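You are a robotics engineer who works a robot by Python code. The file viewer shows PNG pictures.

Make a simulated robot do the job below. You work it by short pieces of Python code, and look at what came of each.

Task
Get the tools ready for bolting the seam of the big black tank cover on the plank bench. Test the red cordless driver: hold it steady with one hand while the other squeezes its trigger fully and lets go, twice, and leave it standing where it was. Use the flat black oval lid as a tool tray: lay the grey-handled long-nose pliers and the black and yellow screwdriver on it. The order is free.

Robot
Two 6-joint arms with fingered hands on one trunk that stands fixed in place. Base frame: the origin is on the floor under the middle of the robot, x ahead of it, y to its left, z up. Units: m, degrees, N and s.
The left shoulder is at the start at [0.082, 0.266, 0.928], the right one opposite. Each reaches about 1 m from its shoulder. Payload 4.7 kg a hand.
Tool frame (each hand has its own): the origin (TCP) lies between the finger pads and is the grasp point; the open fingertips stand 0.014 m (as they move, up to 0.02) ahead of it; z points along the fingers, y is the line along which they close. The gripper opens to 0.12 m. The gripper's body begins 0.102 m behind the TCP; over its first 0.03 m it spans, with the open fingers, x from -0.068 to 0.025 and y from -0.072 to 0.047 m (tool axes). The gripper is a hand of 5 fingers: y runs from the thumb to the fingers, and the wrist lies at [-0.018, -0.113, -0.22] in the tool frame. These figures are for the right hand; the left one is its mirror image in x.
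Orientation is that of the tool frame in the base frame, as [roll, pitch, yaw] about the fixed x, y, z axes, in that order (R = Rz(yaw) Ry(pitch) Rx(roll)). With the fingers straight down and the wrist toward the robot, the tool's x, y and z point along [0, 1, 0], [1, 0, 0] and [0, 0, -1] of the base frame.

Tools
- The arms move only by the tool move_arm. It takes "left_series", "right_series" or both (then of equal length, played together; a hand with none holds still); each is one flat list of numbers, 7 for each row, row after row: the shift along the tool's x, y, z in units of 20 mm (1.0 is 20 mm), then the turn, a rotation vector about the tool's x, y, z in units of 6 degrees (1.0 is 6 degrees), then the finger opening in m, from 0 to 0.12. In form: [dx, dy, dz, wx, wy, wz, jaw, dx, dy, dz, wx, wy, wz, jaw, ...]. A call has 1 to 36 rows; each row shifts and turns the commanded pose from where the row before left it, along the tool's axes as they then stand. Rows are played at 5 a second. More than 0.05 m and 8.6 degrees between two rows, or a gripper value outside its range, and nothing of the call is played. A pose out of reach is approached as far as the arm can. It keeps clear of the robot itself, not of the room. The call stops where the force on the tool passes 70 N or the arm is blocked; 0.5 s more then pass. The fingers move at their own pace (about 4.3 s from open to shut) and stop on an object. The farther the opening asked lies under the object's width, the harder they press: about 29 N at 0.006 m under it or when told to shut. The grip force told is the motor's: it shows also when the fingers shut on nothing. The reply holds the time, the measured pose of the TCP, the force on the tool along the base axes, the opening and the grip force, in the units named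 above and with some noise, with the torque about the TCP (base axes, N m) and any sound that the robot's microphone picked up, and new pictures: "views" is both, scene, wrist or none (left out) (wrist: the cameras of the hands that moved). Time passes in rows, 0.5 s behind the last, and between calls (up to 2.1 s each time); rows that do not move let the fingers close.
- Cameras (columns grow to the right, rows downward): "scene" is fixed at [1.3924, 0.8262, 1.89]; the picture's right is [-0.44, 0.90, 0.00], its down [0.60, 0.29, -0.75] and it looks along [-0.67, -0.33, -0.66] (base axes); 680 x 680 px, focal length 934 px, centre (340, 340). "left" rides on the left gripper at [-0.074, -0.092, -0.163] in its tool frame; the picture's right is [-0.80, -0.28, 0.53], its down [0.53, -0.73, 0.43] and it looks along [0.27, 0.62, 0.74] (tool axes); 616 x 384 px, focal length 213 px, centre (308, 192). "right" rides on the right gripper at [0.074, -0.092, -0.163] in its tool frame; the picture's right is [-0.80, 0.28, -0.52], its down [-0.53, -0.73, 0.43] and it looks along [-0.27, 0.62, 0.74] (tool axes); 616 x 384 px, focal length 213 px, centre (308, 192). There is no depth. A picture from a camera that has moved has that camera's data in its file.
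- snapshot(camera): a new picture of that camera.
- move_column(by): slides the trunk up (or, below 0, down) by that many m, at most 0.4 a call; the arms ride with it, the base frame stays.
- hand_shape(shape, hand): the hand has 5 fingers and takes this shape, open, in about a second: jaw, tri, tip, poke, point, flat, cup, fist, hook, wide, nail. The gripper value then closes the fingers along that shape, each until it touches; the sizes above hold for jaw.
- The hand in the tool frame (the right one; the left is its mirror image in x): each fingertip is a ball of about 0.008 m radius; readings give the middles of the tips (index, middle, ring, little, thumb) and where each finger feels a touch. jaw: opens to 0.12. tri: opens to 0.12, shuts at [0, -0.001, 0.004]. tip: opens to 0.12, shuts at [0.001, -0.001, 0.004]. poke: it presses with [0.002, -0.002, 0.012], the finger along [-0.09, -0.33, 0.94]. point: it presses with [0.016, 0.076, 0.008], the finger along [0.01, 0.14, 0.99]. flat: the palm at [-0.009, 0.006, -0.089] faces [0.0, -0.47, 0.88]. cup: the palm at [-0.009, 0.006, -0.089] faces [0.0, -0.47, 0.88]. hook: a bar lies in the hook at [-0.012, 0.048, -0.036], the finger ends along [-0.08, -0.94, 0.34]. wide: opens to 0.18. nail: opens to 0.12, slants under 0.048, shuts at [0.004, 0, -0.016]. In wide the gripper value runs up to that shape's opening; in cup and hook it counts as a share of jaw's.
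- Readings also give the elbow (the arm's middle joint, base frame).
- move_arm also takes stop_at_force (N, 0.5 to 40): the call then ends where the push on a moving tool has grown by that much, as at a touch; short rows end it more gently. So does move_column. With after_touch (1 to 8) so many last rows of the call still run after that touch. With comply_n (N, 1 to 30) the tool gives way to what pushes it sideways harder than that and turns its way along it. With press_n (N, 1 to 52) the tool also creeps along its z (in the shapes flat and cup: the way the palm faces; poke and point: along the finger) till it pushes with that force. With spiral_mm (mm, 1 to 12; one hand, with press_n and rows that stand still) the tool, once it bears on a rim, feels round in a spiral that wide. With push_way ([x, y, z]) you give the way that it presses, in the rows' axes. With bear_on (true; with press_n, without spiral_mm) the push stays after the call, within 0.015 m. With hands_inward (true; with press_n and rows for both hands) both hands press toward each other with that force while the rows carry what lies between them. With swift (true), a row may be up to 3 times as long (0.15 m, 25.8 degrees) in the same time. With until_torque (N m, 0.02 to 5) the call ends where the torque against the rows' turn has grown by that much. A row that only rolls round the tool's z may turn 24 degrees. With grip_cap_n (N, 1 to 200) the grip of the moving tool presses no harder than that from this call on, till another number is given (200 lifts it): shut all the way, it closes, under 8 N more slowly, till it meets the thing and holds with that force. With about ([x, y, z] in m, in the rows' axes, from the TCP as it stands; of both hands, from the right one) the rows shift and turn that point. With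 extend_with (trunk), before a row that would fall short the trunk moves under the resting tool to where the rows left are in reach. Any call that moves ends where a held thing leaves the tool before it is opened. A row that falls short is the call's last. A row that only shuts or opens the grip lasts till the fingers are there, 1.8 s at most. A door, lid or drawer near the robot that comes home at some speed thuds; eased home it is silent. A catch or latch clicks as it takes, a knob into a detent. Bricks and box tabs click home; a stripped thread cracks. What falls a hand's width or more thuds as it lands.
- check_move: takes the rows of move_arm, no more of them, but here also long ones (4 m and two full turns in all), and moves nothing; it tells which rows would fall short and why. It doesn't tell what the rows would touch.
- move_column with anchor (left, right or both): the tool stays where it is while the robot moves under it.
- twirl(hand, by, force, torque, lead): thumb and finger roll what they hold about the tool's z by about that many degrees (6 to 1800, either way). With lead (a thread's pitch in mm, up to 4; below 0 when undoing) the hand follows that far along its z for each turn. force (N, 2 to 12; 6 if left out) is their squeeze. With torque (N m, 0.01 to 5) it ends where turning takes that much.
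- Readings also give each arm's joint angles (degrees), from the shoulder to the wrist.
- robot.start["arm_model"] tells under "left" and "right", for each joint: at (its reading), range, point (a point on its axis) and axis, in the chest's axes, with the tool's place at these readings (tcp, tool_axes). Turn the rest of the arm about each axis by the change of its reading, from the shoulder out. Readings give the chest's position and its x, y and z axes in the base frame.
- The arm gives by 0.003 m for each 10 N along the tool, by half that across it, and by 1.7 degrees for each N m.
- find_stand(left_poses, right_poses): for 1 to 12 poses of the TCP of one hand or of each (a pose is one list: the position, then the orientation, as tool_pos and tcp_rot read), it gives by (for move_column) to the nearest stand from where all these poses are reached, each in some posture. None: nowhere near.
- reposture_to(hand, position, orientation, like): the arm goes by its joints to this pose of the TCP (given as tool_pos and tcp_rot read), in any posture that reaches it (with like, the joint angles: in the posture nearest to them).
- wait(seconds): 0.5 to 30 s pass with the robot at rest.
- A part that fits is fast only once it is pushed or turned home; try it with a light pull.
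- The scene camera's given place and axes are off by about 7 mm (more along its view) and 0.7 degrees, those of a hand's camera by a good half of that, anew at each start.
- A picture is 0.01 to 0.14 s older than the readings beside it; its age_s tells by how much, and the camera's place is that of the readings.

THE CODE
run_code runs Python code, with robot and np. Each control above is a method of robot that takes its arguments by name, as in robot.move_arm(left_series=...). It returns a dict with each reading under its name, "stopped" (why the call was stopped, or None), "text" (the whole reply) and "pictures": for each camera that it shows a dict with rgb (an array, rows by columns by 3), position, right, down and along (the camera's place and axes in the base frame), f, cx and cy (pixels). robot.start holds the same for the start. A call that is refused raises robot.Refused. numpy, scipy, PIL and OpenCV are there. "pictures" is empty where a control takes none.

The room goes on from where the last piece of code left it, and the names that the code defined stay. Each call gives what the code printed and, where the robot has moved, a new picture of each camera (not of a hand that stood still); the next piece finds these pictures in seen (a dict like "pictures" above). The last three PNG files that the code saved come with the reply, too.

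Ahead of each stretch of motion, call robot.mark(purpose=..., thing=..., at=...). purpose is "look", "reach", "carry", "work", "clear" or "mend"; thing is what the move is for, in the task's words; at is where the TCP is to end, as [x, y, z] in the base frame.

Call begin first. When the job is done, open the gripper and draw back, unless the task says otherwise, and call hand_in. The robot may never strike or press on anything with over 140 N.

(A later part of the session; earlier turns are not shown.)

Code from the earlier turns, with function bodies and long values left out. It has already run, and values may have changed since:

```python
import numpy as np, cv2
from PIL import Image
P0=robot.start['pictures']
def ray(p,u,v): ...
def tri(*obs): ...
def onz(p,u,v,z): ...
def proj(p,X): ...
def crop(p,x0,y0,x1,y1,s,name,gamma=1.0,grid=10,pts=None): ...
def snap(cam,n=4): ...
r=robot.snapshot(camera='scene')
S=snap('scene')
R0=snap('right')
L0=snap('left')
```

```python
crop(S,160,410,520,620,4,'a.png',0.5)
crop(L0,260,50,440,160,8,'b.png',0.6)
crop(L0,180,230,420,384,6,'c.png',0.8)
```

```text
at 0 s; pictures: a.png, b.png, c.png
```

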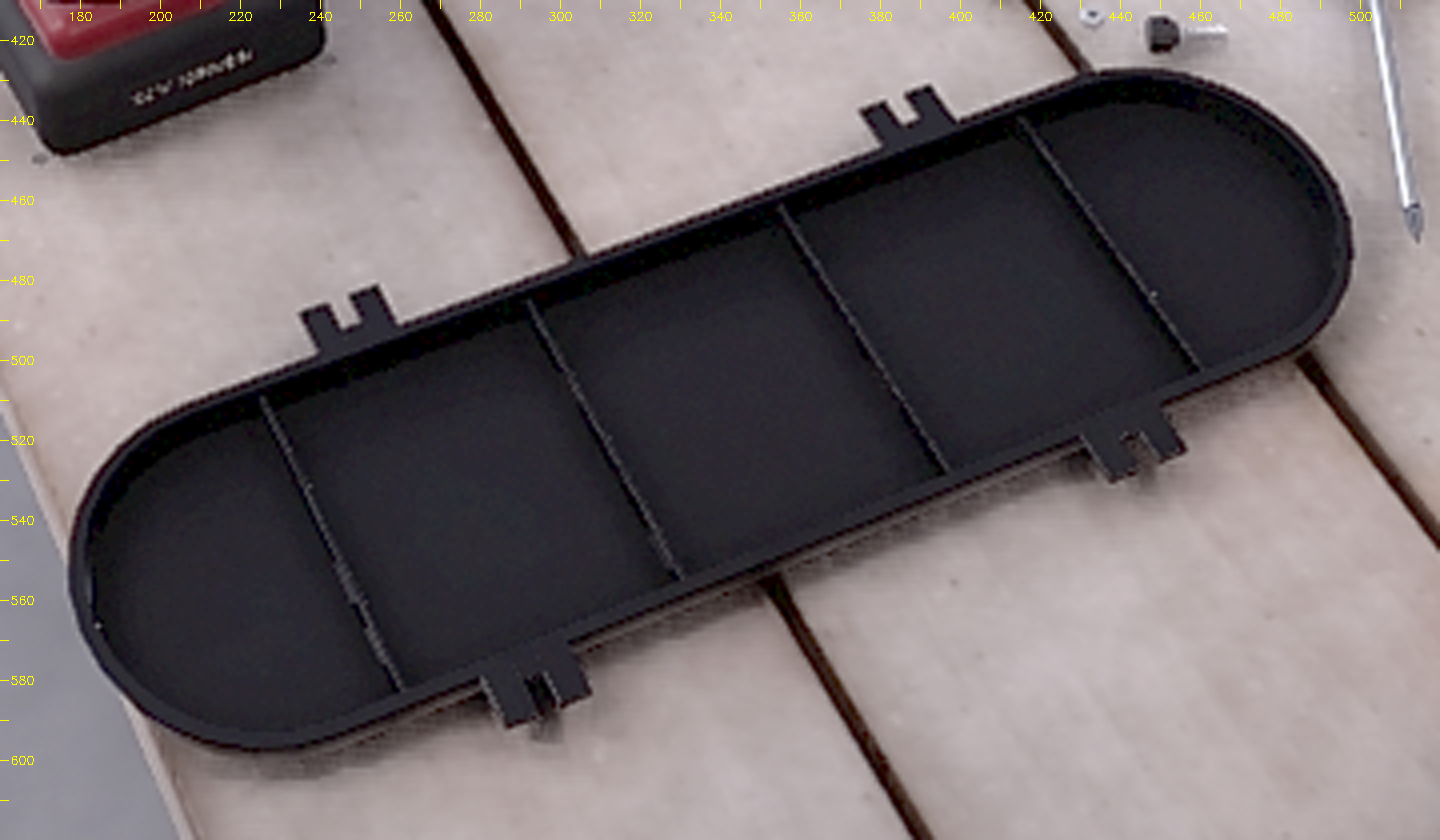

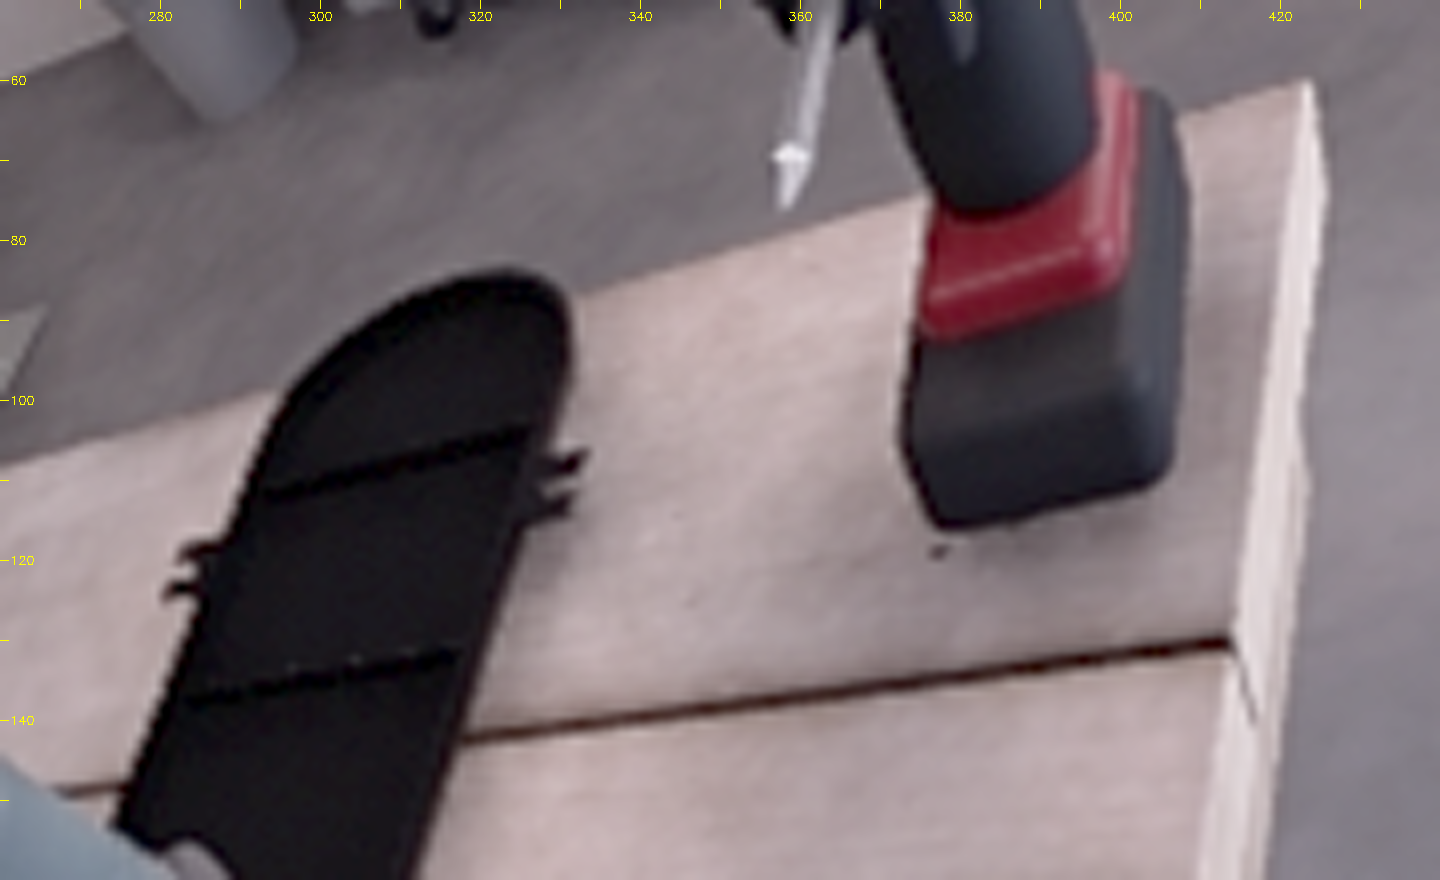

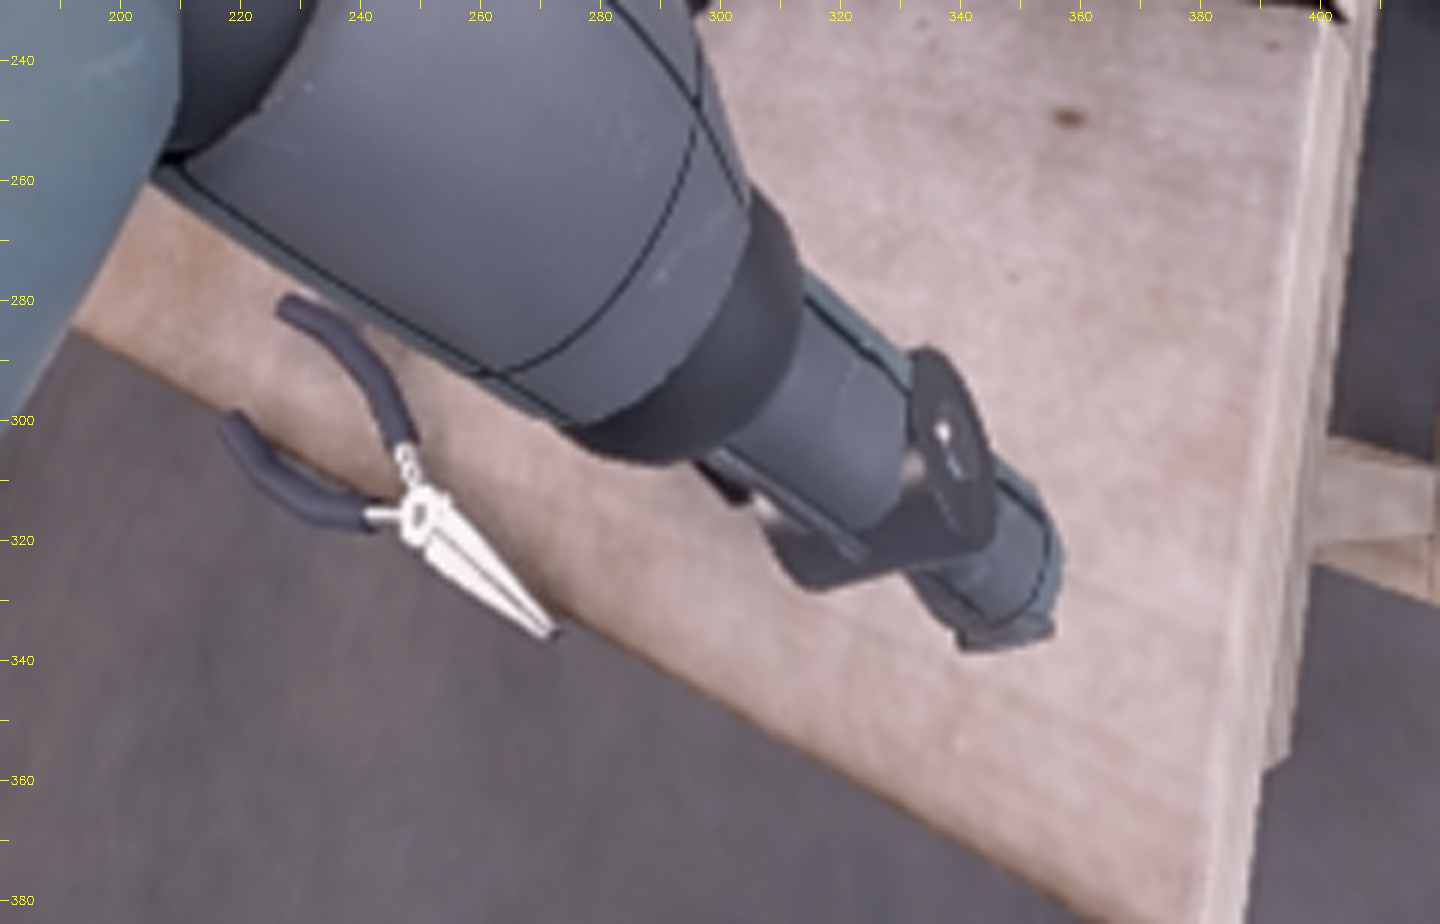

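```python
from scipy.spatial.transform import Rotation as Ro
from scipy.optimize import least_squares
V={'S':('scene',S),'L0':('left',L0),'R0':('right',R0)}
OBS={
'c1':(0,{'S':(127,423.3),'L0':(423,60.3),'R0':(225.5,233.7)}),
'g1':(0,{'S':(251,383),'R0':(70.5,293.5),'L0':(413.7,130.3)}),
'g2':(0,{'S':(367.5,343.8),'L0':(400.5,229.6)}),
'w1':(0.001,{'S':(366,370.2),'L0':(371.2,209.4)}),
'w2':(0.001,{'S':(384,371.7),'L0':(359.7,220.3)}),
'wing':(None,{'S':(336.4,378),'L0':(373.3,182.2)}),
'nut':(None,{'S':(433,413.4),'L0':(306.7,224)}),
'knot':(0,{'S':(411.9,359.2),'L0':(358,249.6)}),
's1':(0,{'S':(379.7,344.7),'L0':(392,237.4)}),
's2':(0,{'S':(417.6,384.7),'L0':(333.7,233.8)}),
's3':(0,{'S':(242.5,425),'L0':(377.4,118.9)}),
's4':(0,{'S':(349.8,425.7),'L0':(335,174.6)}),
'k1':(None,{'S':(396.8,389.7),'L0':(335.8,214.7)}),
'k2':(None,{'S':(415,398.6),'L0':(321.6,220.2)}),
'ppiv':(None,{'S':(571.3,397.2),'L0':(250,315.6)}),
'ptip':(None,{'S':(551,369.3),'L0':(271.5,335.7)}),
'bit':(None,{'S':(279.3,303.5),'L0':(358,76.2)}),
't1':(None,{'S':(286.3,591.7),'R0':(93,62.3),'L0':(282.8,117.7)}),
't2':(None,{'S':(307.8,583.2),'R0':(71.3,59.8),'L0':(280.3,125)}),
't3':(None,{'S':(235,488),'L0':(333.5,106.2)}),
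't4':(None,{'S':(254.3,481.2),'L0':(331,113.7)}),
'dsA':(None,{'S':(204.5,333.7),'R0':(118,144.3),'L0':(353.5,5.2)}),
'dsB':(None,{'S':(172.2,345),'R0':(174,138)}),
'dsC':(None,{'R0':(140,192.7),'L0':(381,5.5)}),
}
CI={'scene':0,'left':1,'right':2}
def corr(p,e):
    M=np.array([p['right'],p['down'],p['along']]).T
    U,_,Vt=np.linalg.svd(M);M=U@Vt
    M2=M@Ro.from_rotvec(e[3:]).as_matrix()
    q=dict(p);q['position']=np.array(p['position'])+M@e[:3];q['right'],q['down'],q['along']=M2.T
    return q
EXTRA=[]
def BA(zt=None,verbose=True):
    global E,ZT,PT,C
    names=list(OBS)
    X0=[tri(*[(V[k][1],*uv) for k,uv in OBS[n][1].items()])[0] for n in names]
    x0=np.r_[np.zeros(18),0.95,np.ravel(X0)]
    def res(x,lab=None):
        e=x[:18].reshape(3,6);z=x[18];X=x[19:].reshape(-1,3)
        c={k:corr(p,e[CI[cam]]) for k,(cam,p) in V.items()}
        r=[]
        for n,Xi in zip(names,X):
            h,ob=OBS[n]
            for k,uv in ob.items():
                d=(proj(c[k],Xi)-uv); r+=list(d/0.6)
                if lab is not None and np.abs(d).max()>1.2: lab.append((n,k,d.round(1)))
            if h is not None: r.append((Xi[2]-z-h)/0.0005)
        r+=list(e[0]/[.005,.005,.009,.008,.008,.008])
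        for i in(1,2): r+=list(e[i]/[.003,.003,.004,.005,.005,.005])
        if zt is not None: r.append((z-zt)/0.0007)
        D=dict(zip(names,X))
        for f in EXTRA: r+=list(f(D,c))
        return np.array(r)
    s=least_squares(res,x0,loss='soft_l1',f_scale=2,x_scale=0.01)
    E=s.x[:18].reshape(3,6);ZT=s.x[18];PT=dict(zip(names,s.x[19:].reshape(-1,3)))
    C={k:corr(p,E[CI[cam]]) for k,(cam,p) in V.items()}
    lab=[];res(s.x,lab)
    sd=np.sqrt(np.diag(np.linalg.inv(s.jac.T@s.jac)))
    print('cost',s.cost,'ZT',ZT.round(4),'+-',sd[18].round(4));print(np.c_[E[:,:3]*1000,np.degrees(E[:,3:])].round(2));print(lab)
    if verbose:
        for i,n in enumerate(names): print(n,PT[n].round(4),(sd[19+3*i:22+3*i]*1000).round(1))
BA()
```

```text
cost 54.626131090688915 ZT 0.9472 +- 0.004
[[-2.15 -2.76 -2.79 -0.33 -0.55 -0.04]
 [-1.37  0.51  4.57  0.04  0.4  -0.18]
 [ 0.62  1.51 -1.31 -0.01 -0.22 -0.05]]
[('dsA', 'S', array([-1.5, -2.3])), ('dsA', 'L0', array([-2.1, 11.4]))]
c1 [0.7301 0.1619 0.9472] [3.2 3.  4.1]
g1 [0.5853 0.2754 0.9471] [2.8 2.6 4.1]
g2 [0.4347 0.3914 0.9472] [2.9 2.6 4.1]
w1 [0.4887 0.414  0.9481] [2.9 2.6 4.1]
w2 [0.481  0.4397 0.9483] [2.9 2.6 4.1]
wing [0.5291 0.3858 0.9547] [2.9 2.6 4.1]
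nut [0.5295 0.536  0.9502] [3.  2.9 4.1]
knot [0.4377 0.4652 0.9473] [3.  2.7 4.1]
s1 [0.4295 0.4088 0.9474] [2.9 2.6 4.1]
s2 [0.4836 0.4935 0.9473] [2.9 2.8 4.1]
s3 [0.6625 0.3072 0.9473] [3.  2.6 4.1]
s4 [0.5987 0.4409 0.9472] [2.9 2.6 4.1]
k1 [0.5119 0.4733 0.9537] [2.9 2.7 4.1]
k2 [0.5172 0.5033 0.9537] [3.  2.8 4.1]
ppiv [0.4203 0.7006 0.9555] [3.2 3.6 4.1]
ptip [0.3757 0.6586 0.9546] [3.2 3.5 4.1]
bit [0.5809 0.3295 1.112 ] [2.8 2.3 3.2]
t1 [0.8759 0.4942 0.96  ] [3.7 2.9 4.1]
t2 [0.8553 0.5104 0.9597] [3.6 2.9 4.1]
t3 [0.7719 0.3627 0.9614] [3.4 2.7 4.2]
t4 [0.752  0.379  0.9621] [3.3 2.7 4.1]
dsA [0.6882 0.2813 1.1298] [3.  2.6 3.6]
dsB [0.7236 0.259  1.1269] [3.  2.5 3.1]
dsC [0.6641 0.2458 1.1246] [2.8 2.4 3.3]
at 0 s; pictures: none, as the robot has not moved
```

```python
OBS['dsA'][1]['L0']=(349.5,21);OBS['dsB'][1]['L0']=(353.5,5.2)
BA()
def ortho(p,z,x0,x1,y0,y1,name,res=0.0006,gamma=0.7,g=0.05,pts=None):
    # picture: up=+x, left=+y
    H=int((x1-x0)/res);W=int((y1-y0)/res)
    xs=x1-(np.arange(H)+.5)*res;ys=y1-(np.arange(W)+.5)*res
    G=np.stack([*np.meshgrid(xs,ys,indexing='ij'),np.full((H,W),z)],-1)-p['position']
    d=G@p['along'];u=p['cx']+p['f']*(G@p['right'])/d-.5;v=p['cy']+p['f']*(G@p['down'])/d-.5
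    u[d<0]=-9
    a=cv2.remap(((p['rgb']/255.)**gamma*255).astype(np.uint8),u.astype('f'),v.astype('f'),cv2.INTER_CUBIC)
    b=a.copy()
    for x in np.arange(np.ceil(x0/g)*g,x1,g):
        r=int((x1-x)/res);cv2.line(b,(0,r),(W,r),(0,255,255),1);cv2.putText(a,f'x{x:.2f}',(2,r-3),0,.45,(255,255,0),1);cv2.putText(b,f'x{x:.2f}',(2,r-3),0,.45,(255,255,0),1)
    for y in np.arange(np.ceil(y0/g)*g,y1,g):
        c=int((y1-y)/res);cv2.line(b,(c,0),(c,H),(0,255,255),1);cv2.putText(a,f'y{y:.2f}',(c+2,12),0,.45,(255,255,0),1);cv2.putText(b,f'y{y:.2f}',(c+2,12),0,.45,(255,255,0),1)
    a=cv2.addWeighted(a,.7,b,.3,0)
    if pts is not None:
        for X in pts: cv2.circle(a,(int((y1-X[1])/res),int((x1-X[0])/res)),3,(0,255,0),-1)
    Image.fromarray(a).save(name)
ortho(C['S'],ZT+0.008,0.22,1.0,0.1,0.9,'a.png')
ortho(C['L0'],ZT+0.008,0.22,1.0,0.1,0.9,'b.png')
```

```text
cost 6.667151231373386 ZT 0.9491 +- 0.004
[[-2.16  2.23 -0.26 -0.08 -0.55 -0.12]
 [-0.63  0.19  3.01  0.17  0.11 -0.13]
 [ 0.74  1.04 -4.18  0.14 -0.08  0.03]]
[]
c1 [0.7303 0.1628 0.949 ] [3.2 2.8 4. ]
g1 [0.5853 0.2762 0.9489] [2.8 2.5 4. ]
g2 [0.435  0.3915 0.949 ] [2.9 2.5 4.1]
w1 [0.4891 0.4142 0.9499] [2.9 2.5 4. ]
w2 [0.4815 0.4398 0.9501] [2.9 2.6 4. ]
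wing [0.5295 0.386  0.9564] [2.9 2.5 4.1]
nut [0.5302 0.5361 0.9523] [2.9 2.8 4. ]
knot [0.438  0.4652 0.9491] [2.9 2.6 4. ]
s1 [0.4299 0.4089 0.9492] [2.9 2.5 4. ]
s2 [0.4841 0.4935 0.9491] [2.9 2.7 4. ]
s3 [0.663  0.3079 0.9491] [3.  2.6 4. ]
s4 [0.5993 0.4413 0.9491] [2.9 2.6 4. ]
k1 [0.5124 0.4734 0.9555] [2.9 2.6 4. ]
k2 [0.5177 0.5034 0.9557] [2.9 2.7 4. ]
ppiv [0.4208 0.7001 0.9578] [3.2 3.5 4. ]
ptip [0.3761 0.6582 0.9568] [3.2 3.4 4.1]
bit [0.5815 0.3293 1.113 ] [2.8 2.3 3.2]
t1 [0.8766 0.4954 0.9628] [3.7 2.8 4. ]
t2 [0.8561 0.5115 0.9625] [3.6 2.8 4. ]
t3 [0.7725 0.3638 0.9635] [3.4 2.6 4.1]
t4 [0.7526 0.38   0.9642] [3.3 2.6 4.1]
dsA [0.6899 0.2847 1.1279] [2.9 2.3 3.1]
dsB [0.7246 0.2607 1.1276] [3.  2.4 3.1]
dsC [0.6632 0.2463 1.1274] [2.8 2.3 3.2]
at 0 s; pictures: a.png, b.png
```

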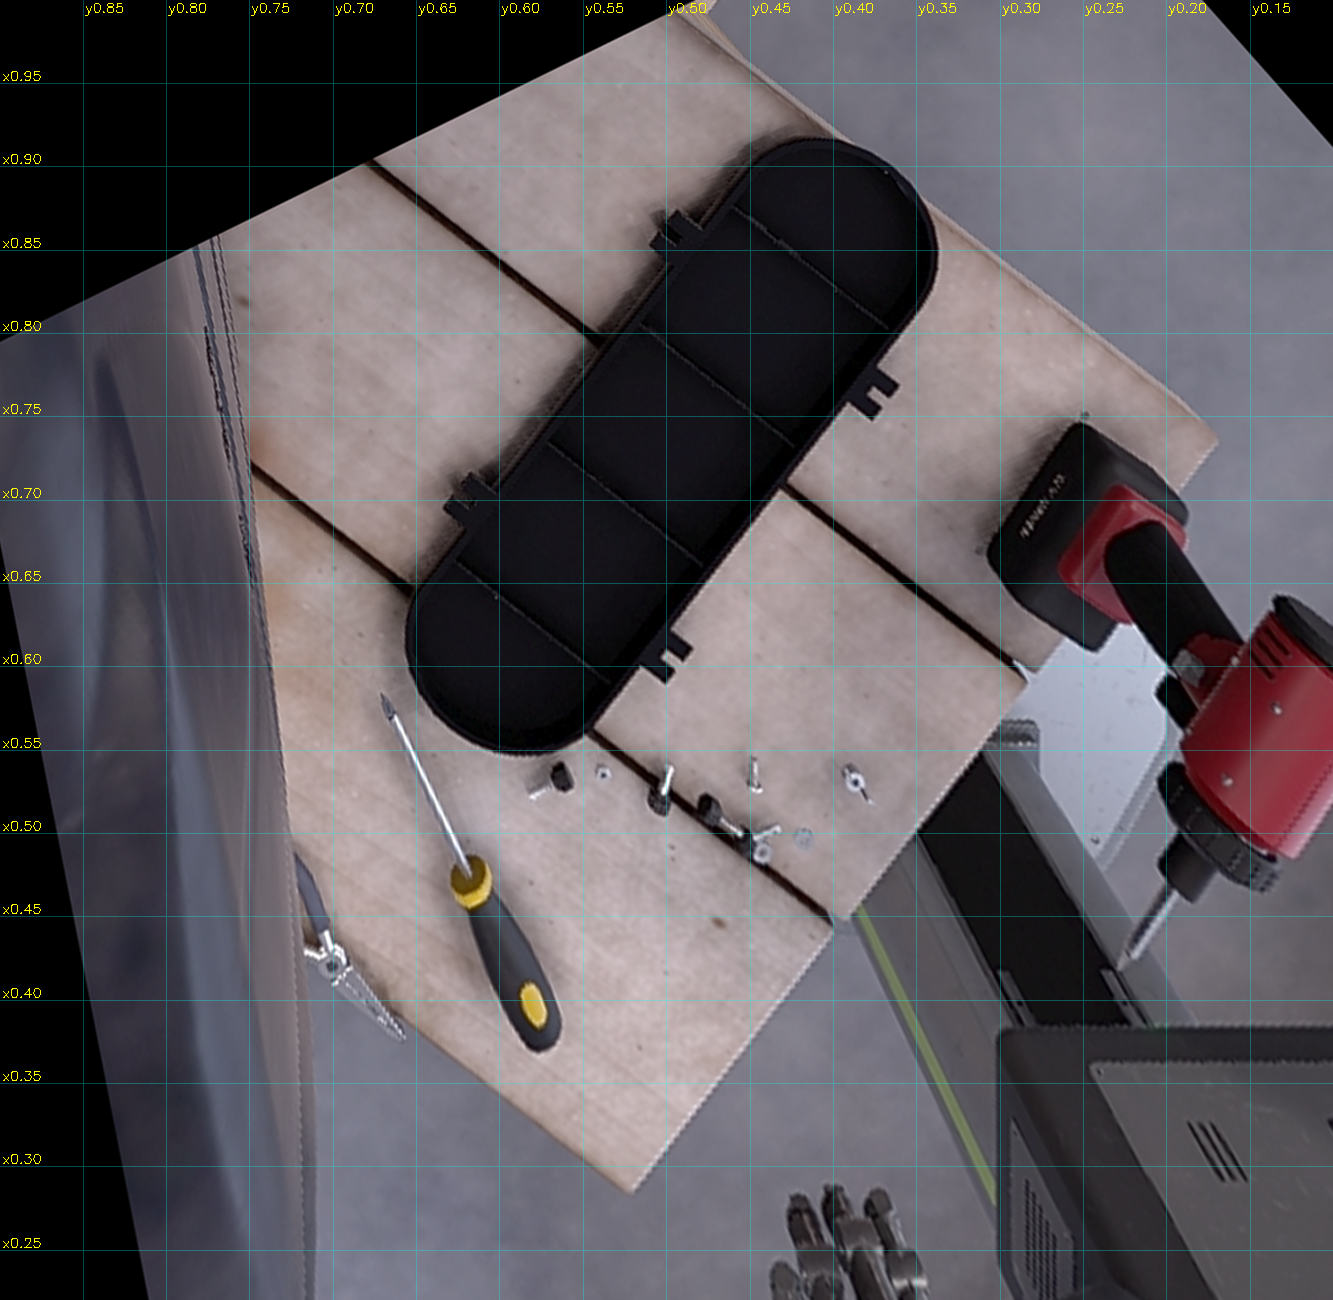

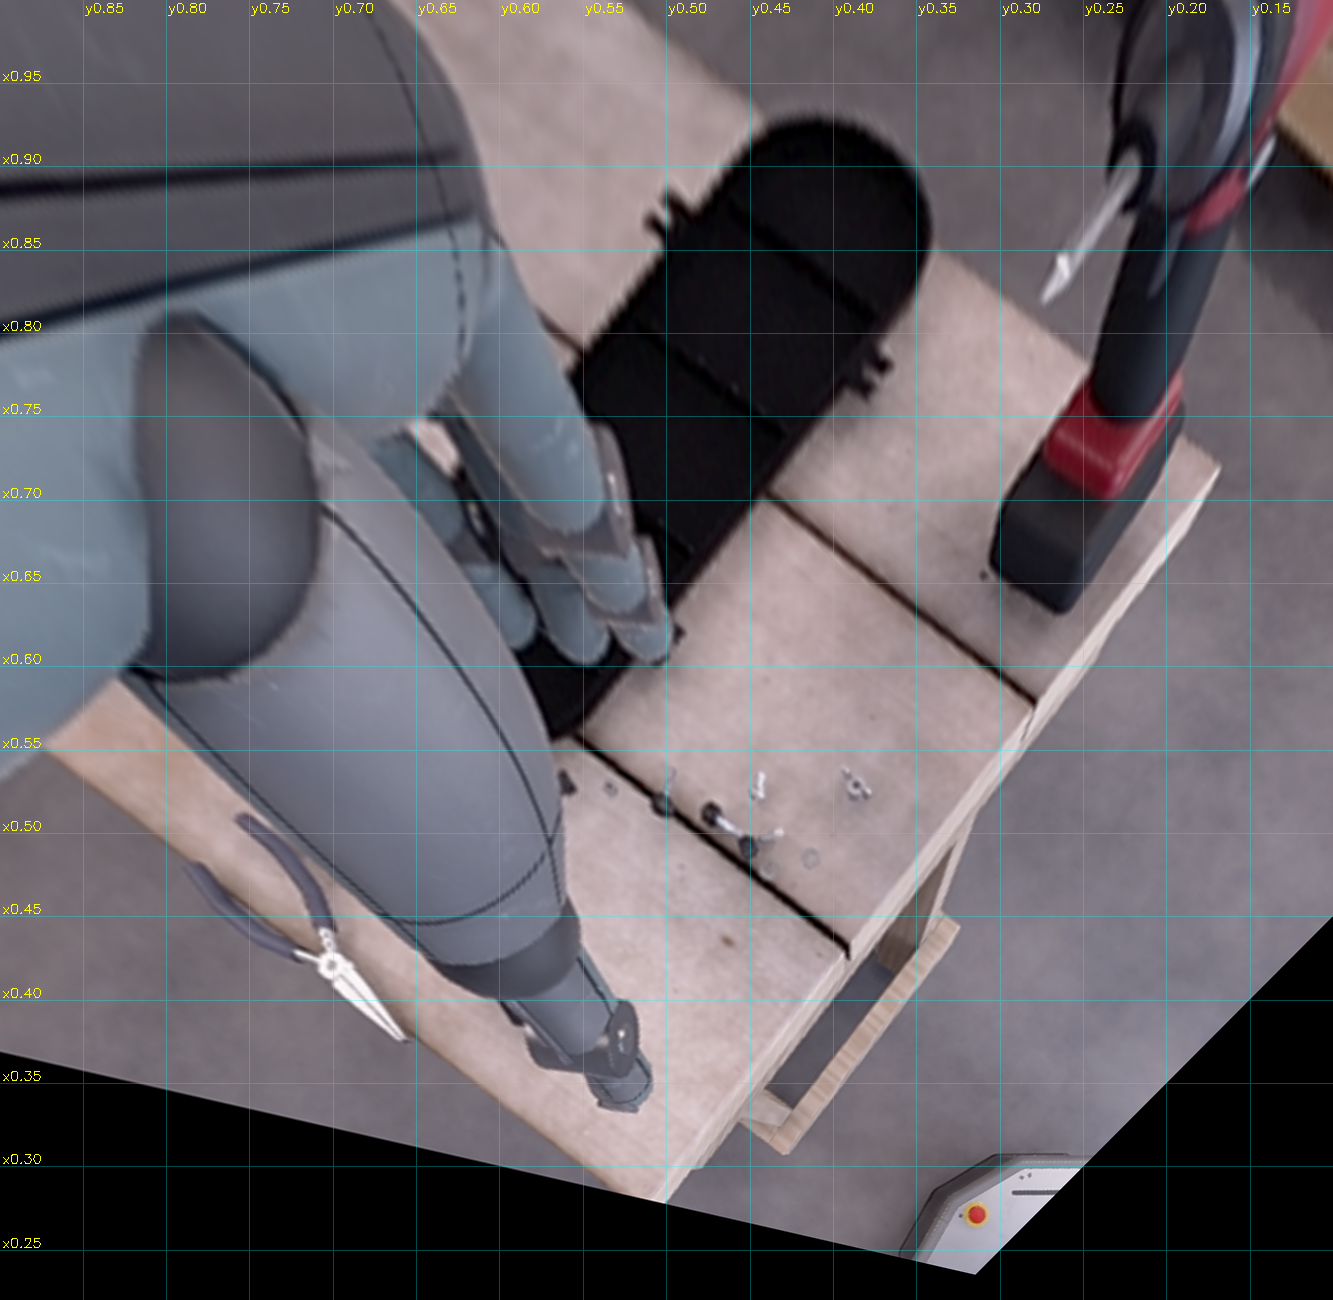

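```python
def plane_view(p,O,U,Wv,u0,u1,w0,w1,name=None,res=0.00025,gamma=0.55,g=0.02):
    W=int((u1-u0)/res);H=int((w1-w0)/res)
    us=u0+(np.arange(W)+.5)*res;ws=w1-(np.arange(H)+.5)*res
    G=np.array(O)+us[None,:,None]*np.array(U)+ws[:,None,None]*np.array(Wv)-p['position']
    d=G@p['along'];u=p['cx']+p['f']*(G@p['right'])/d-.5;v=p['cy']+p['f']*(G@p['down'])/d-.5
    u[d<0]=-9
    a=cv2.remap(((p['rgb']/255.)**gamma*255).astype(np.uint8),u.astype('f'),v.astype('f'),cv2.INTER_CUBIC)
    b=a.copy()
    for w in np.arange(np.ceil(w0/g)*g,w1,g):
        r=int((w1-w)/res);cv2.line(b,(0,r),(W,r),(0,255,255),1)
        for m in(a,b):cv2.putText(m,f'{w:.2f}',(2,r-3),0,.45,(255,255,0),1)
    for x in np.arange(np.ceil(u0/g)*g,u1,g):
        c=int((x-u0)/res);cv2.line(b,(c,0),(c,H),(0,255,255),1)
        for m in(a,b):cv2.putText(m,f'{x:.2f}',(c+2,12),0,.45,(255,255,0),1)
    a=cv2.addWeighted(a,.75,b,.25,0)
    if name: Image.fromarray(a).save(name)
    return a
Z=np.array([0,0,1.])
def unit(v): v=np.array(v,float);return v/np.linalg.norm(v)
DO=(PT['dsA']+PT['dsC'])/2;DO[2]=0
DF=PT['bit']-DO;DF[2]=0;DF=unit(DF);DS=np.cross(DF,Z)
print(DO,DF,DS)
plane_view(C['S'],DO,DF,Z,-0.11,0.14,0.90,1.17,'a.png')
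PO=PT['ppiv'].copy();PU=PT['ppiv']-PT['ptip'];PU[2]=0;PU=unit(PU);PW=np.cross(Z,PU)
PO[2]=ZT+0.005
a=plane_view(C['L0'],PO,PU,PW,-0.08,0.13,-0.06,0.05,res=0.0002,gamma=.8);b=plane_view(C['S'],PO,PU,PW,-0.08,0.13,-0.06,0.05,res=0.0002,gamma=.8)
Image.fromarray(np.vstack([a,b])).save('b.png')
print(PU)
for uv in [(192,284.5),(290,343.5),(365,384)]:
    e=onz(C['L0'],*uv,ZT);print(e,(e-PO)@PU,(e-PO)@PW)
for uv in [(483,306.5),(507,330),(548,375)]:
    e=onz(C['S'],*uv,ZT);print(e,(e-PO)@PU,(e-PO)@PW)
crop(L0,0,0,280,240,5,'c.png',0.55)
```

```text
[0.67655692 0.26551525 0.        ] [-0.83036219  0.55722404  0.        ] [ 0.55722404  0.83036219 -0.        ]
[0.72909546 0.68441201 0.        ]
[0.5564 0.8855 0.9491] 0.2257042140087623 0.04236948960389212
[0.3561 0.6311 0.9491] -0.09444802370148342 -0.006024670055330064
[0.2831 0.5313 0.9491] -0.2159763115358289 -0.028826320347632873
[0.2752 0.5179 0.9491] -0.23090728668457736 -0.03318934465508938
[0.3127 0.5702 0.9491] -0.1677714584705521 -0.020723102409364657
[0.3819 0.656  0.9491] -0.05859550159129038 -0.005528022959174543
at 0 s; pictures: a.png, b.png, c.png
```

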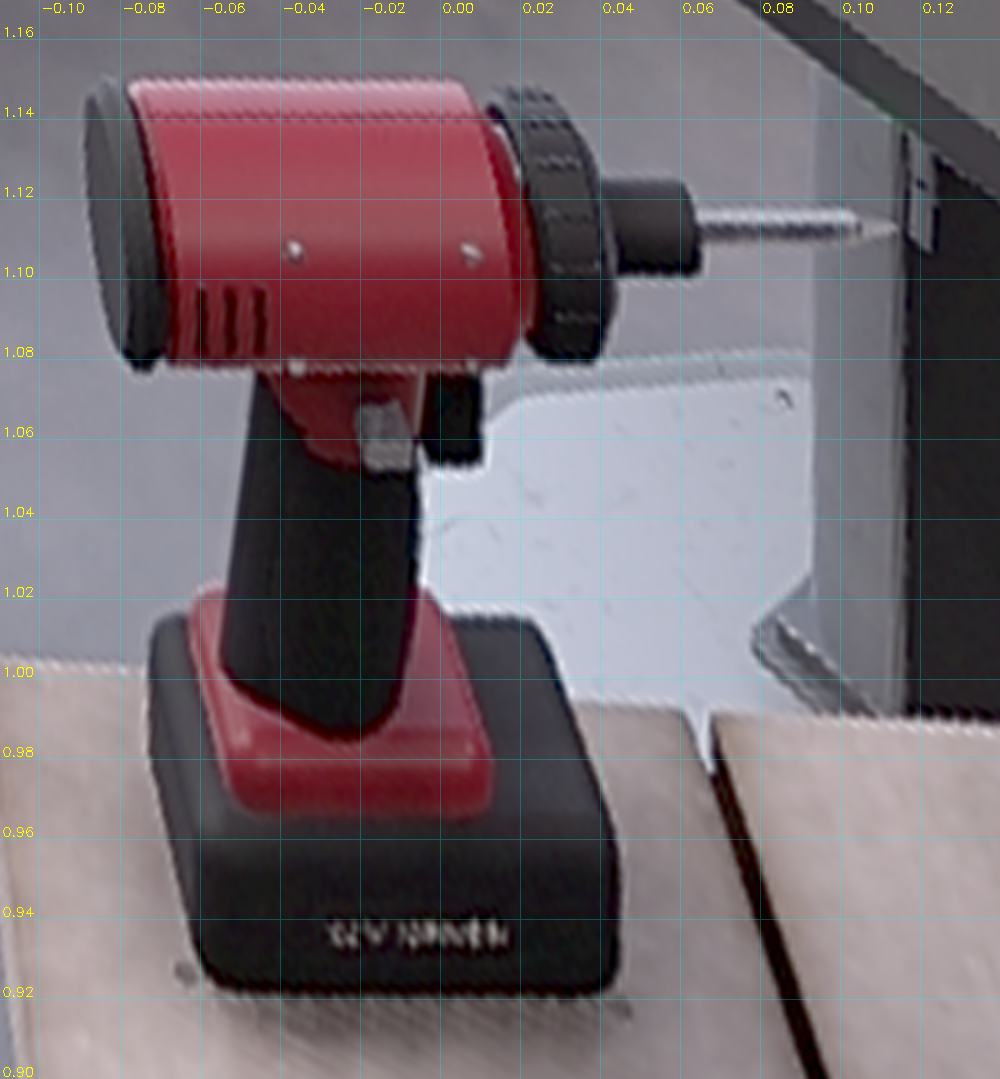

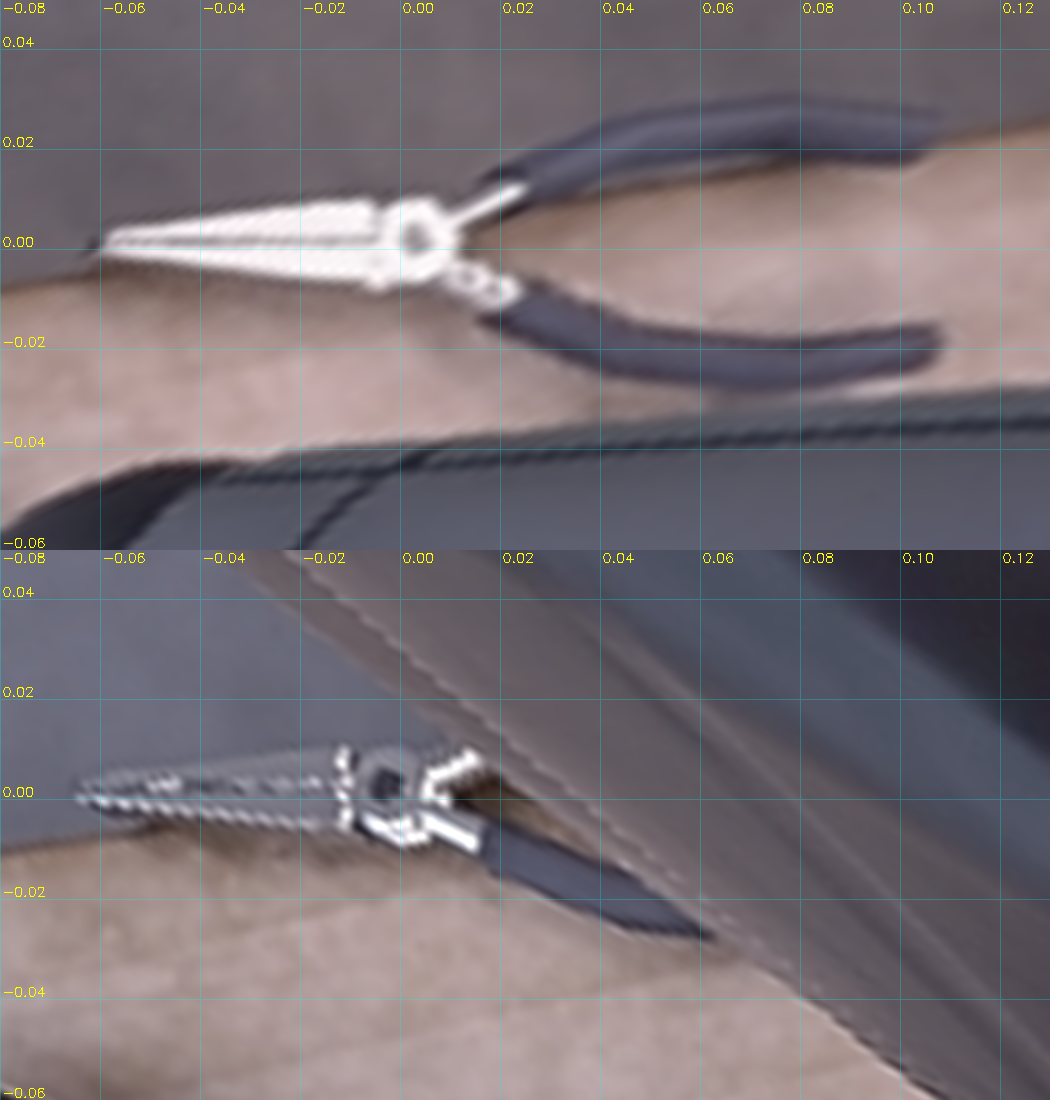

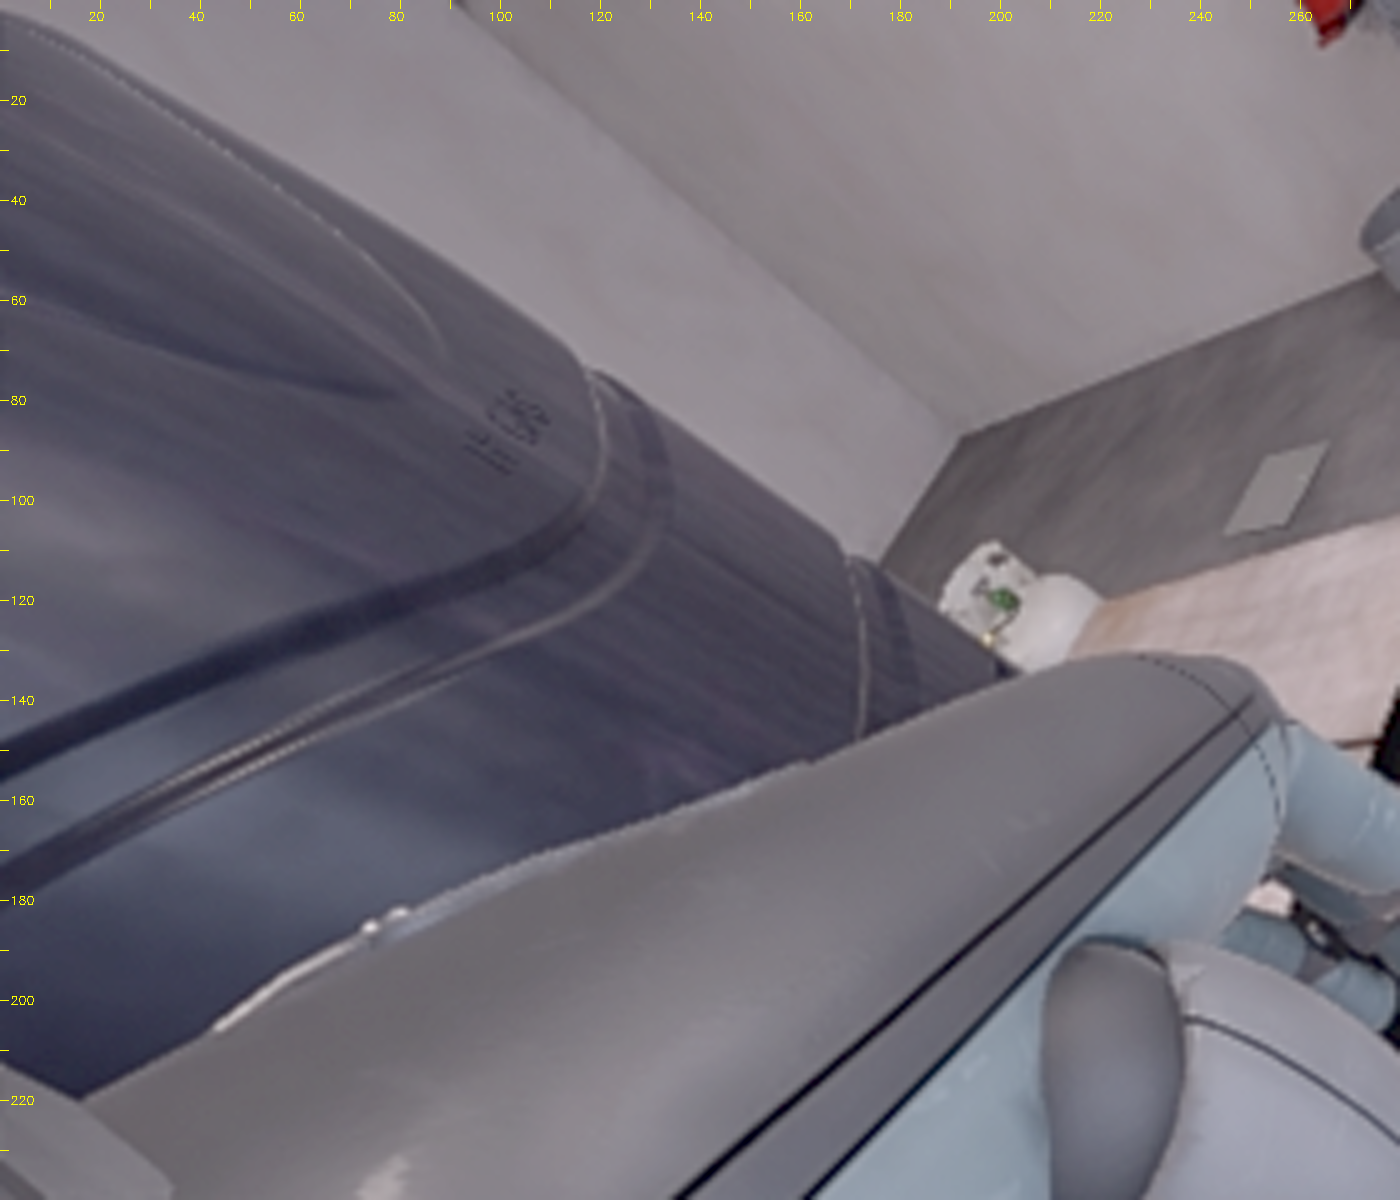

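```python
AM=robot.start['arm_model']
CH0=np.array(robot.start['chest position']);CA=np.array(robot.start['chest axes']).T
def fk(h,q,dz=0):
    m=AM[h];R=np.eye(3);t=np.zeros(3);pts=[]
    for i in range(7):
        p=np.array(m['point'][i]);a=np.array(m['axis'][i]);pts.append(R@p+t)
        if np.linalg.norm(a)<.5: continue
        Ri=Ro.from_rotvec(unit(a)*np.radians(q[i]-m['at'][i])).as_matrix()
        t=t+R@(p-Ri@p);R=R@Ri
    P=R@np.array(m['tcp'])+t;T=R@np.array(m['tool_axes']).T
    o=CH0+[0,0,dz]
    return CA@P+o,CA@T,np.array(pts)@CA.T+o
IDX=[0,1,3,4,5,6]
def ik(h,P,T,q0,dz=0,lim=False):
    rg=np.array(AM[h]['range'])[IDX]
    def f(x):
        q=np.zeros(7);q[IDX]=x;p,t,_=fk(h,q,dz)
        return np.r_[(p-P)*5,Ro.from_matrix(t@T.T).as_rotvec()]
    x0=np.array(q0,float)[IDX]
    s=least_squares(f,np.clip(x0,rg[:,0]+.1,rg[:,1]-.1),bounds=(rg[:,0],rg[:,1])) if lim else least_squares(f,x0,method='lm')
    q=np.zeros(7);q[IDX]=s.x
    return q,np.linalg.norm(s.fun),np.min(np.minimum(s.x-rg[:,0],rg[:,1]-s.x))
def down(hd):
    a=np.radians(hd);y=np.array([np.cos(a),np.sin(a),0]);z=-Z;return np.array([np.cross(y,z),y,z]).T
def follow(h,poses,q0,dz,n=6):
    q=np.array(q0,float);out=[]
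    P,T,_=fk(h,q,dz)
    for nm,P1,T1 in poses:
        rv=Ro.from_matrix(T1@T.T).as_rotvec();mm=999
        for s in np.linspace(0,1,n+1)[1:]:
            q,e,m=ik(h,P+(np.array(P1)-P)*s,Ro.from_rotvec(rv*s).as_matrix()@T,q,dz);mm=min(mm,m)
        P,T=np.array(P1),T1
        print('  ',nm,q.round(0),'err',round(e,3),'margin',round(m),round(mm),'elbow',fk(h,q,dz)[2][3].round(2),'wrist',fk(h,q,dz)[2][5].round(2))
    return q
qL=robot.start['left_joint angles'];qR=robot.start['right_joint angles']
print(fk('left',qL)[0],fk('right',qR)[0])
Tp=np.array([-Z,DS,-DF]).T
trig=DO+DF*0.010+Z*1.068
for dz in(0,0.15,0.3,0.4):
    print('dz',dz)
    follow('left',[('sd115',(0.43,0.6,0.97),down(115)),('lid',(0.75,0.49,0.98),down(51)),('pl133',(0.475,0.75,0.97),down(133)),('lid',(0.68,0.54,0.98),down(51)),('up',(0.55,0.48,1.12),down(51)),('pre',trig+DF*.1-Tp@[-0.016,0.076,0.008],Tp),('trig',trig-Tp@[-0.016,0.076,0.008],Tp)],qL,dz)
    follow('left',[('sd-65',(0.43,0.6,0.97),down(-65)),('lid',(0.75,0.49,0.98),down(51)),('pl-47',(0.475,0.75,0.97),down(-47))],qL,dz)
    follow('right',[('over',DO-DF*.02+Z*1.19,down(56)),('hold',DO-DF*.02+Z*1.12,down(56))],qR,dz)
```

```text
[0.40023442 0.45960181 1.13192799] [0.68741218 0.10680009 1.16243941]
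dz 0
   sd115 [-10. 148.   0. 103. 115. -90. 125.] err 0.0 margin -1 -1 elbow [0.15 0.5  1.28] wrist [0.46 0.49 1.19]
   lid [-43. 176.   0.  61. 154. -50.  49.] err 0.0 margin -29 -29 elbow [0.35 0.33 1.24] wrist [0.66 0.41 1.2 ]
   pl133 [-36. 148.   0.  65. 122. -92. 112.] err 0.0 margin -1 -25 elbow [0.25 0.51 1.22] wrist [0.54 0.65 1.19]
   lid [-33. 167.   0.  77. 140. -45.  55.] err 0.0 margin -20 -20 elbow [0.28 0.39 1.27] wrist [0.59 0.46 1.2 ]
   up [ -6. 165.   0.  88. 134. -63.  57.] err 0.0 margin -18 -19 elbow [0.14 0.38 1.33] wrist [0.46 0.4  1.34]
   pre [-11. 173.   0. 154.  -1. -74. 263.] err 0.0 margin -91 -91 elbow [0.17 0.32 1.34] wrist [0.29 0.3  1.03]
   trig [-17. 195.   0. 141.   3. -67. 284.] err 0.0 margin -112 -112 elbow [0.22 0.16 1.31] wrist [0.37 0.24 1.03]
   sd-65 [ 16. 110.   0.  82. 143. -93. -62.] err 0.028 margin 21 21 elbow [0.1  0.66 1.08] wrist [0.41 0.71 1.19]
   lid [-43. 176.   0.  61. 154. -50.  49.] err 0.0 margin -29 -29 elbow [0.35 0.33 1.24] wrist [0.66 0.41 1.2 ]
   pl-47 [-39. 131.   0.  42. 183. -92. -91.] err 0.0 margin -19 -19 elbow [0.19 0.6  1.16] wrist [0.41 0.85 1.19]
   over [130.  -1.   0.  10.  46. -82. -12.] err 0.211 margin 8 5 elbow [ 0.38 -0.05  1.2 ] wrist [0.6  0.12 1.38]
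   hold [127.  -3.   0.  10.  44. -83. -13.] err 0.098 margin 8 8 elbow [ 0.39 -0.04  1.17] wrist [0.62 0.13 1.33]
dz 0.15
   sd115 [-26. 148.   0. 114. 108. -72. 141.] err 0.0 margin -1 -1 elbow [0.21 0.51 1.4 ] wrist [0.46 0.49 1.19]
   lid [-50. 178.   0.  75. 146. -32.  63.] err 0.0 margin -31 -31 elbow [0.38 0.33 1.35] wrist [0.66 0.41 1.2 ]
   pl133 [-46. 147.   0.  77. 122. -75. 124.] err 0.0 margin 0 -27 elbow [0.28 0.53 1.34] wrist [0.54 0.65 1.19]
   lid [-43. 168.   0.  89. 125. -28.  75.] err 0.0 margin -21 -21 elbow [0.33 0.39 1.38] wrist [0.59 0.46 1.2 ]
   up [-11. 161.   0. 109. 117. -47.  80.] err 0.0 margin -14 -20 elbow [0.16 0.41 1.47] wrist [0.46 0.4  1.34]
   pre [ -49.  191.    0.  156.   -2. -114.  282.] err 0.0 margin -110 -110 elbow [0.4  0.24 1.34] wrist [0.29 0.3  1.03]
   trig [-43. 208.   0. 142.  10. -93. 296.] err 0.0 margin -124 -124 elbow [0.36 0.1  1.33] wrist [0.37 0.24 1.03]
   sd-65 [ -8. 110.   0.  89. 147. -75. -76.] err 0.088 margin 17 17 elbow [0.1  0.67 1.22] wrist [0.43 0.72 1.19]
   lid [-50. 178.   0.  75. 146. -32.  63.] err 0.0 margin -31 -31 elbow [0.38 0.33 1.35] wrist [0.66 0.41 1.2 ]
   pl-47 [ -47.  127.    0.   59.  186.  -73. -100.] err 0.0 margin -22 -22 elbow [0.18 0.63 1.27] wrist [0.41 0.85 1.19]
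   over [116.  -7.   0.  22.  40. -88. -10.] err 0.0 margin 16 2 elbow [ 0.43 -0.03  1.25] wrist [0.64 0.15 1.41]
   hold [102. -10.   0.  42.  33. -94.  -6.] err 0.0 margin 13 13 elbow [ 0.46 -0.04  1.15] wrist [0.64 0.15 1.34]
dz 0.3
   sd115 [  18.   60.    0.  119.   39. -147.  125.] err 0.0 margin -32 -32 elbow [0.21 0.63 1.04] wrist [0.46 0.49 1.19]
   lid [  45.   33.    0.   86.    3. -108.   47.] err 0.0 margin 7 -31 elbow [0.4  0.46 1.01] wrist [0.66 0.41 1.2 ]
   pl133 [  25.   65.    0.   85.   29. -134.  116.] err 0.0 margin -19 -19 elbow [0.23 0.64 1.08] wrist [0.54 0.65 1.19]
   lid [  36.   43.    0.   98.   14. -111.   51.] err 0.0 margin 4 -18 elbow [0.34 0.53 1.01] wrist [0.59 0.46 1.2 ]
   up [  43.   55.    0.  124.   37. -140.   69.] err 0.0 margin -25 -25 elbow [0.34 0.58 1.09] wrist [0.46 0.4  1.34]
   pre [ -5.   8.   0. 147.  -3. -52. 100.] err 0.0 margin -3 -12 elbow [0.06 0.33 0.8 ] wrist [0.29 0.3  1.03]
   trig [  5.  -5.   0. 136.  -7. -50.  90.] err 0.0 margin 8 -1 elbow [0.14 0.23 0.8 ] wrist [0.37 0.24 1.03]
   sd-65 [-12.  95.   0.  96. 130. -64. -75.] err 0.0 margin 34 19 elbow [0.08 0.69 1.26] wrist [0.4  0.71 1.19]
   lid [  45.   33.    0.   86.    3. -108.   47.] err 0.0 margin 7 7 elbow [0.4  0.46 1.01] wrist [0.66 0.41 1.2 ]
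   pl-47 [  6.  83.   0.  65. 117. -80. -72.] err 0.0 margin 35 14 elbow [0.12 0.69 1.18] wrist [0.41 0.85 1.19]
   over [ 91. -15.   0.  52.  26. -95.  -7.] err 0.0 margin 8 -1 elbow [ 0.46 -0.03  1.22] wrist [0.64 0.15 1.41]
   hold [ 82. -18.   0.  57.  20. -93. -10.] err 0.0 margin 5 5 elbow [ 0.44 -0.03  1.16] wrist [0.64 0.15 1.34]
dz 0.4
   sd115 [  11.   50.    0.  115.   20. -139.  116.] err 0.0 margin -24 -25 elbow [0.18 0.59 1.06] wrist [0.46 0.49 1.19]
   lid [ 38.  29.   0.  82.  -1. -98.  49.] err 0.0 margin 17 -21 elbow [0.37 0.44 1.06] wrist [0.66 0.41 1.2 ]
   pl133 [  20.   58.    0.   81.   23. -125.  116.] err 0.0 margin -10 -10 elbow [0.22 0.62 1.13] wrist [0.54 0.65 1.19]
   lid [  29.   37.    0.   94.    8. -100.   51.] err 0.0 margin 15 -9 elbow [0.31 0.51 1.05] wrist [0.59 0.46 1.2 ]
   up [  31.   49.    0.  127.   26. -132.   65.] err 0.0 margin -17 -17 elbow [0.3  0.57 1.11] wrist [0.46 0.4  1.34]
   pre [-15.   3.   0. 133.   1. -29.  92.] err 0.0 margin 11 -5 elbow [-0.01  0.28  0.91] wrist [0.29 0.3  1.03]
   trig [ -4.  -7.   0. 124.  -3. -30.  86.] err 0.0 margin 16 12 elbow [0.07 0.22 0.9 ] wrist [0.37 0.24 1.03]
   sd-65 [ -7.  78.   0.  93. 113. -70. -72.] err 0.0 margin 45 14 elbow [0.07 0.68 1.23] wrist [0.4  0.71 1.19]
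   lid [ 38.  29.   0.  82.  -1. -98.  49.] err 0.0 margin 17 17 elbow [0.37 0.44 1.06] wrist [0.66 0.41 1.2 ]
   pl-47 [  6.  74.   0.  61. 109. -78. -78.] err 0.0 margin 37 24 elbow [0.13 0.68 1.21] wrist [0.41 0.85 1.19]
   over [ 79. -19.   0.  58.  18. -92. -11.] err 0.0 margin 4 -2 elbow [ 0.44 -0.03  1.23] wrist [0.64 0.15 1.41]
   hold [ 71. -22.   0.  59.  13. -88. -15.] err 0.0 margin 1 1 elbow [ 0.42 -0.03  1.19] wrist [0.64 0.15 1.34]
at 0 s; pictures: none, as the robot has not moved
```

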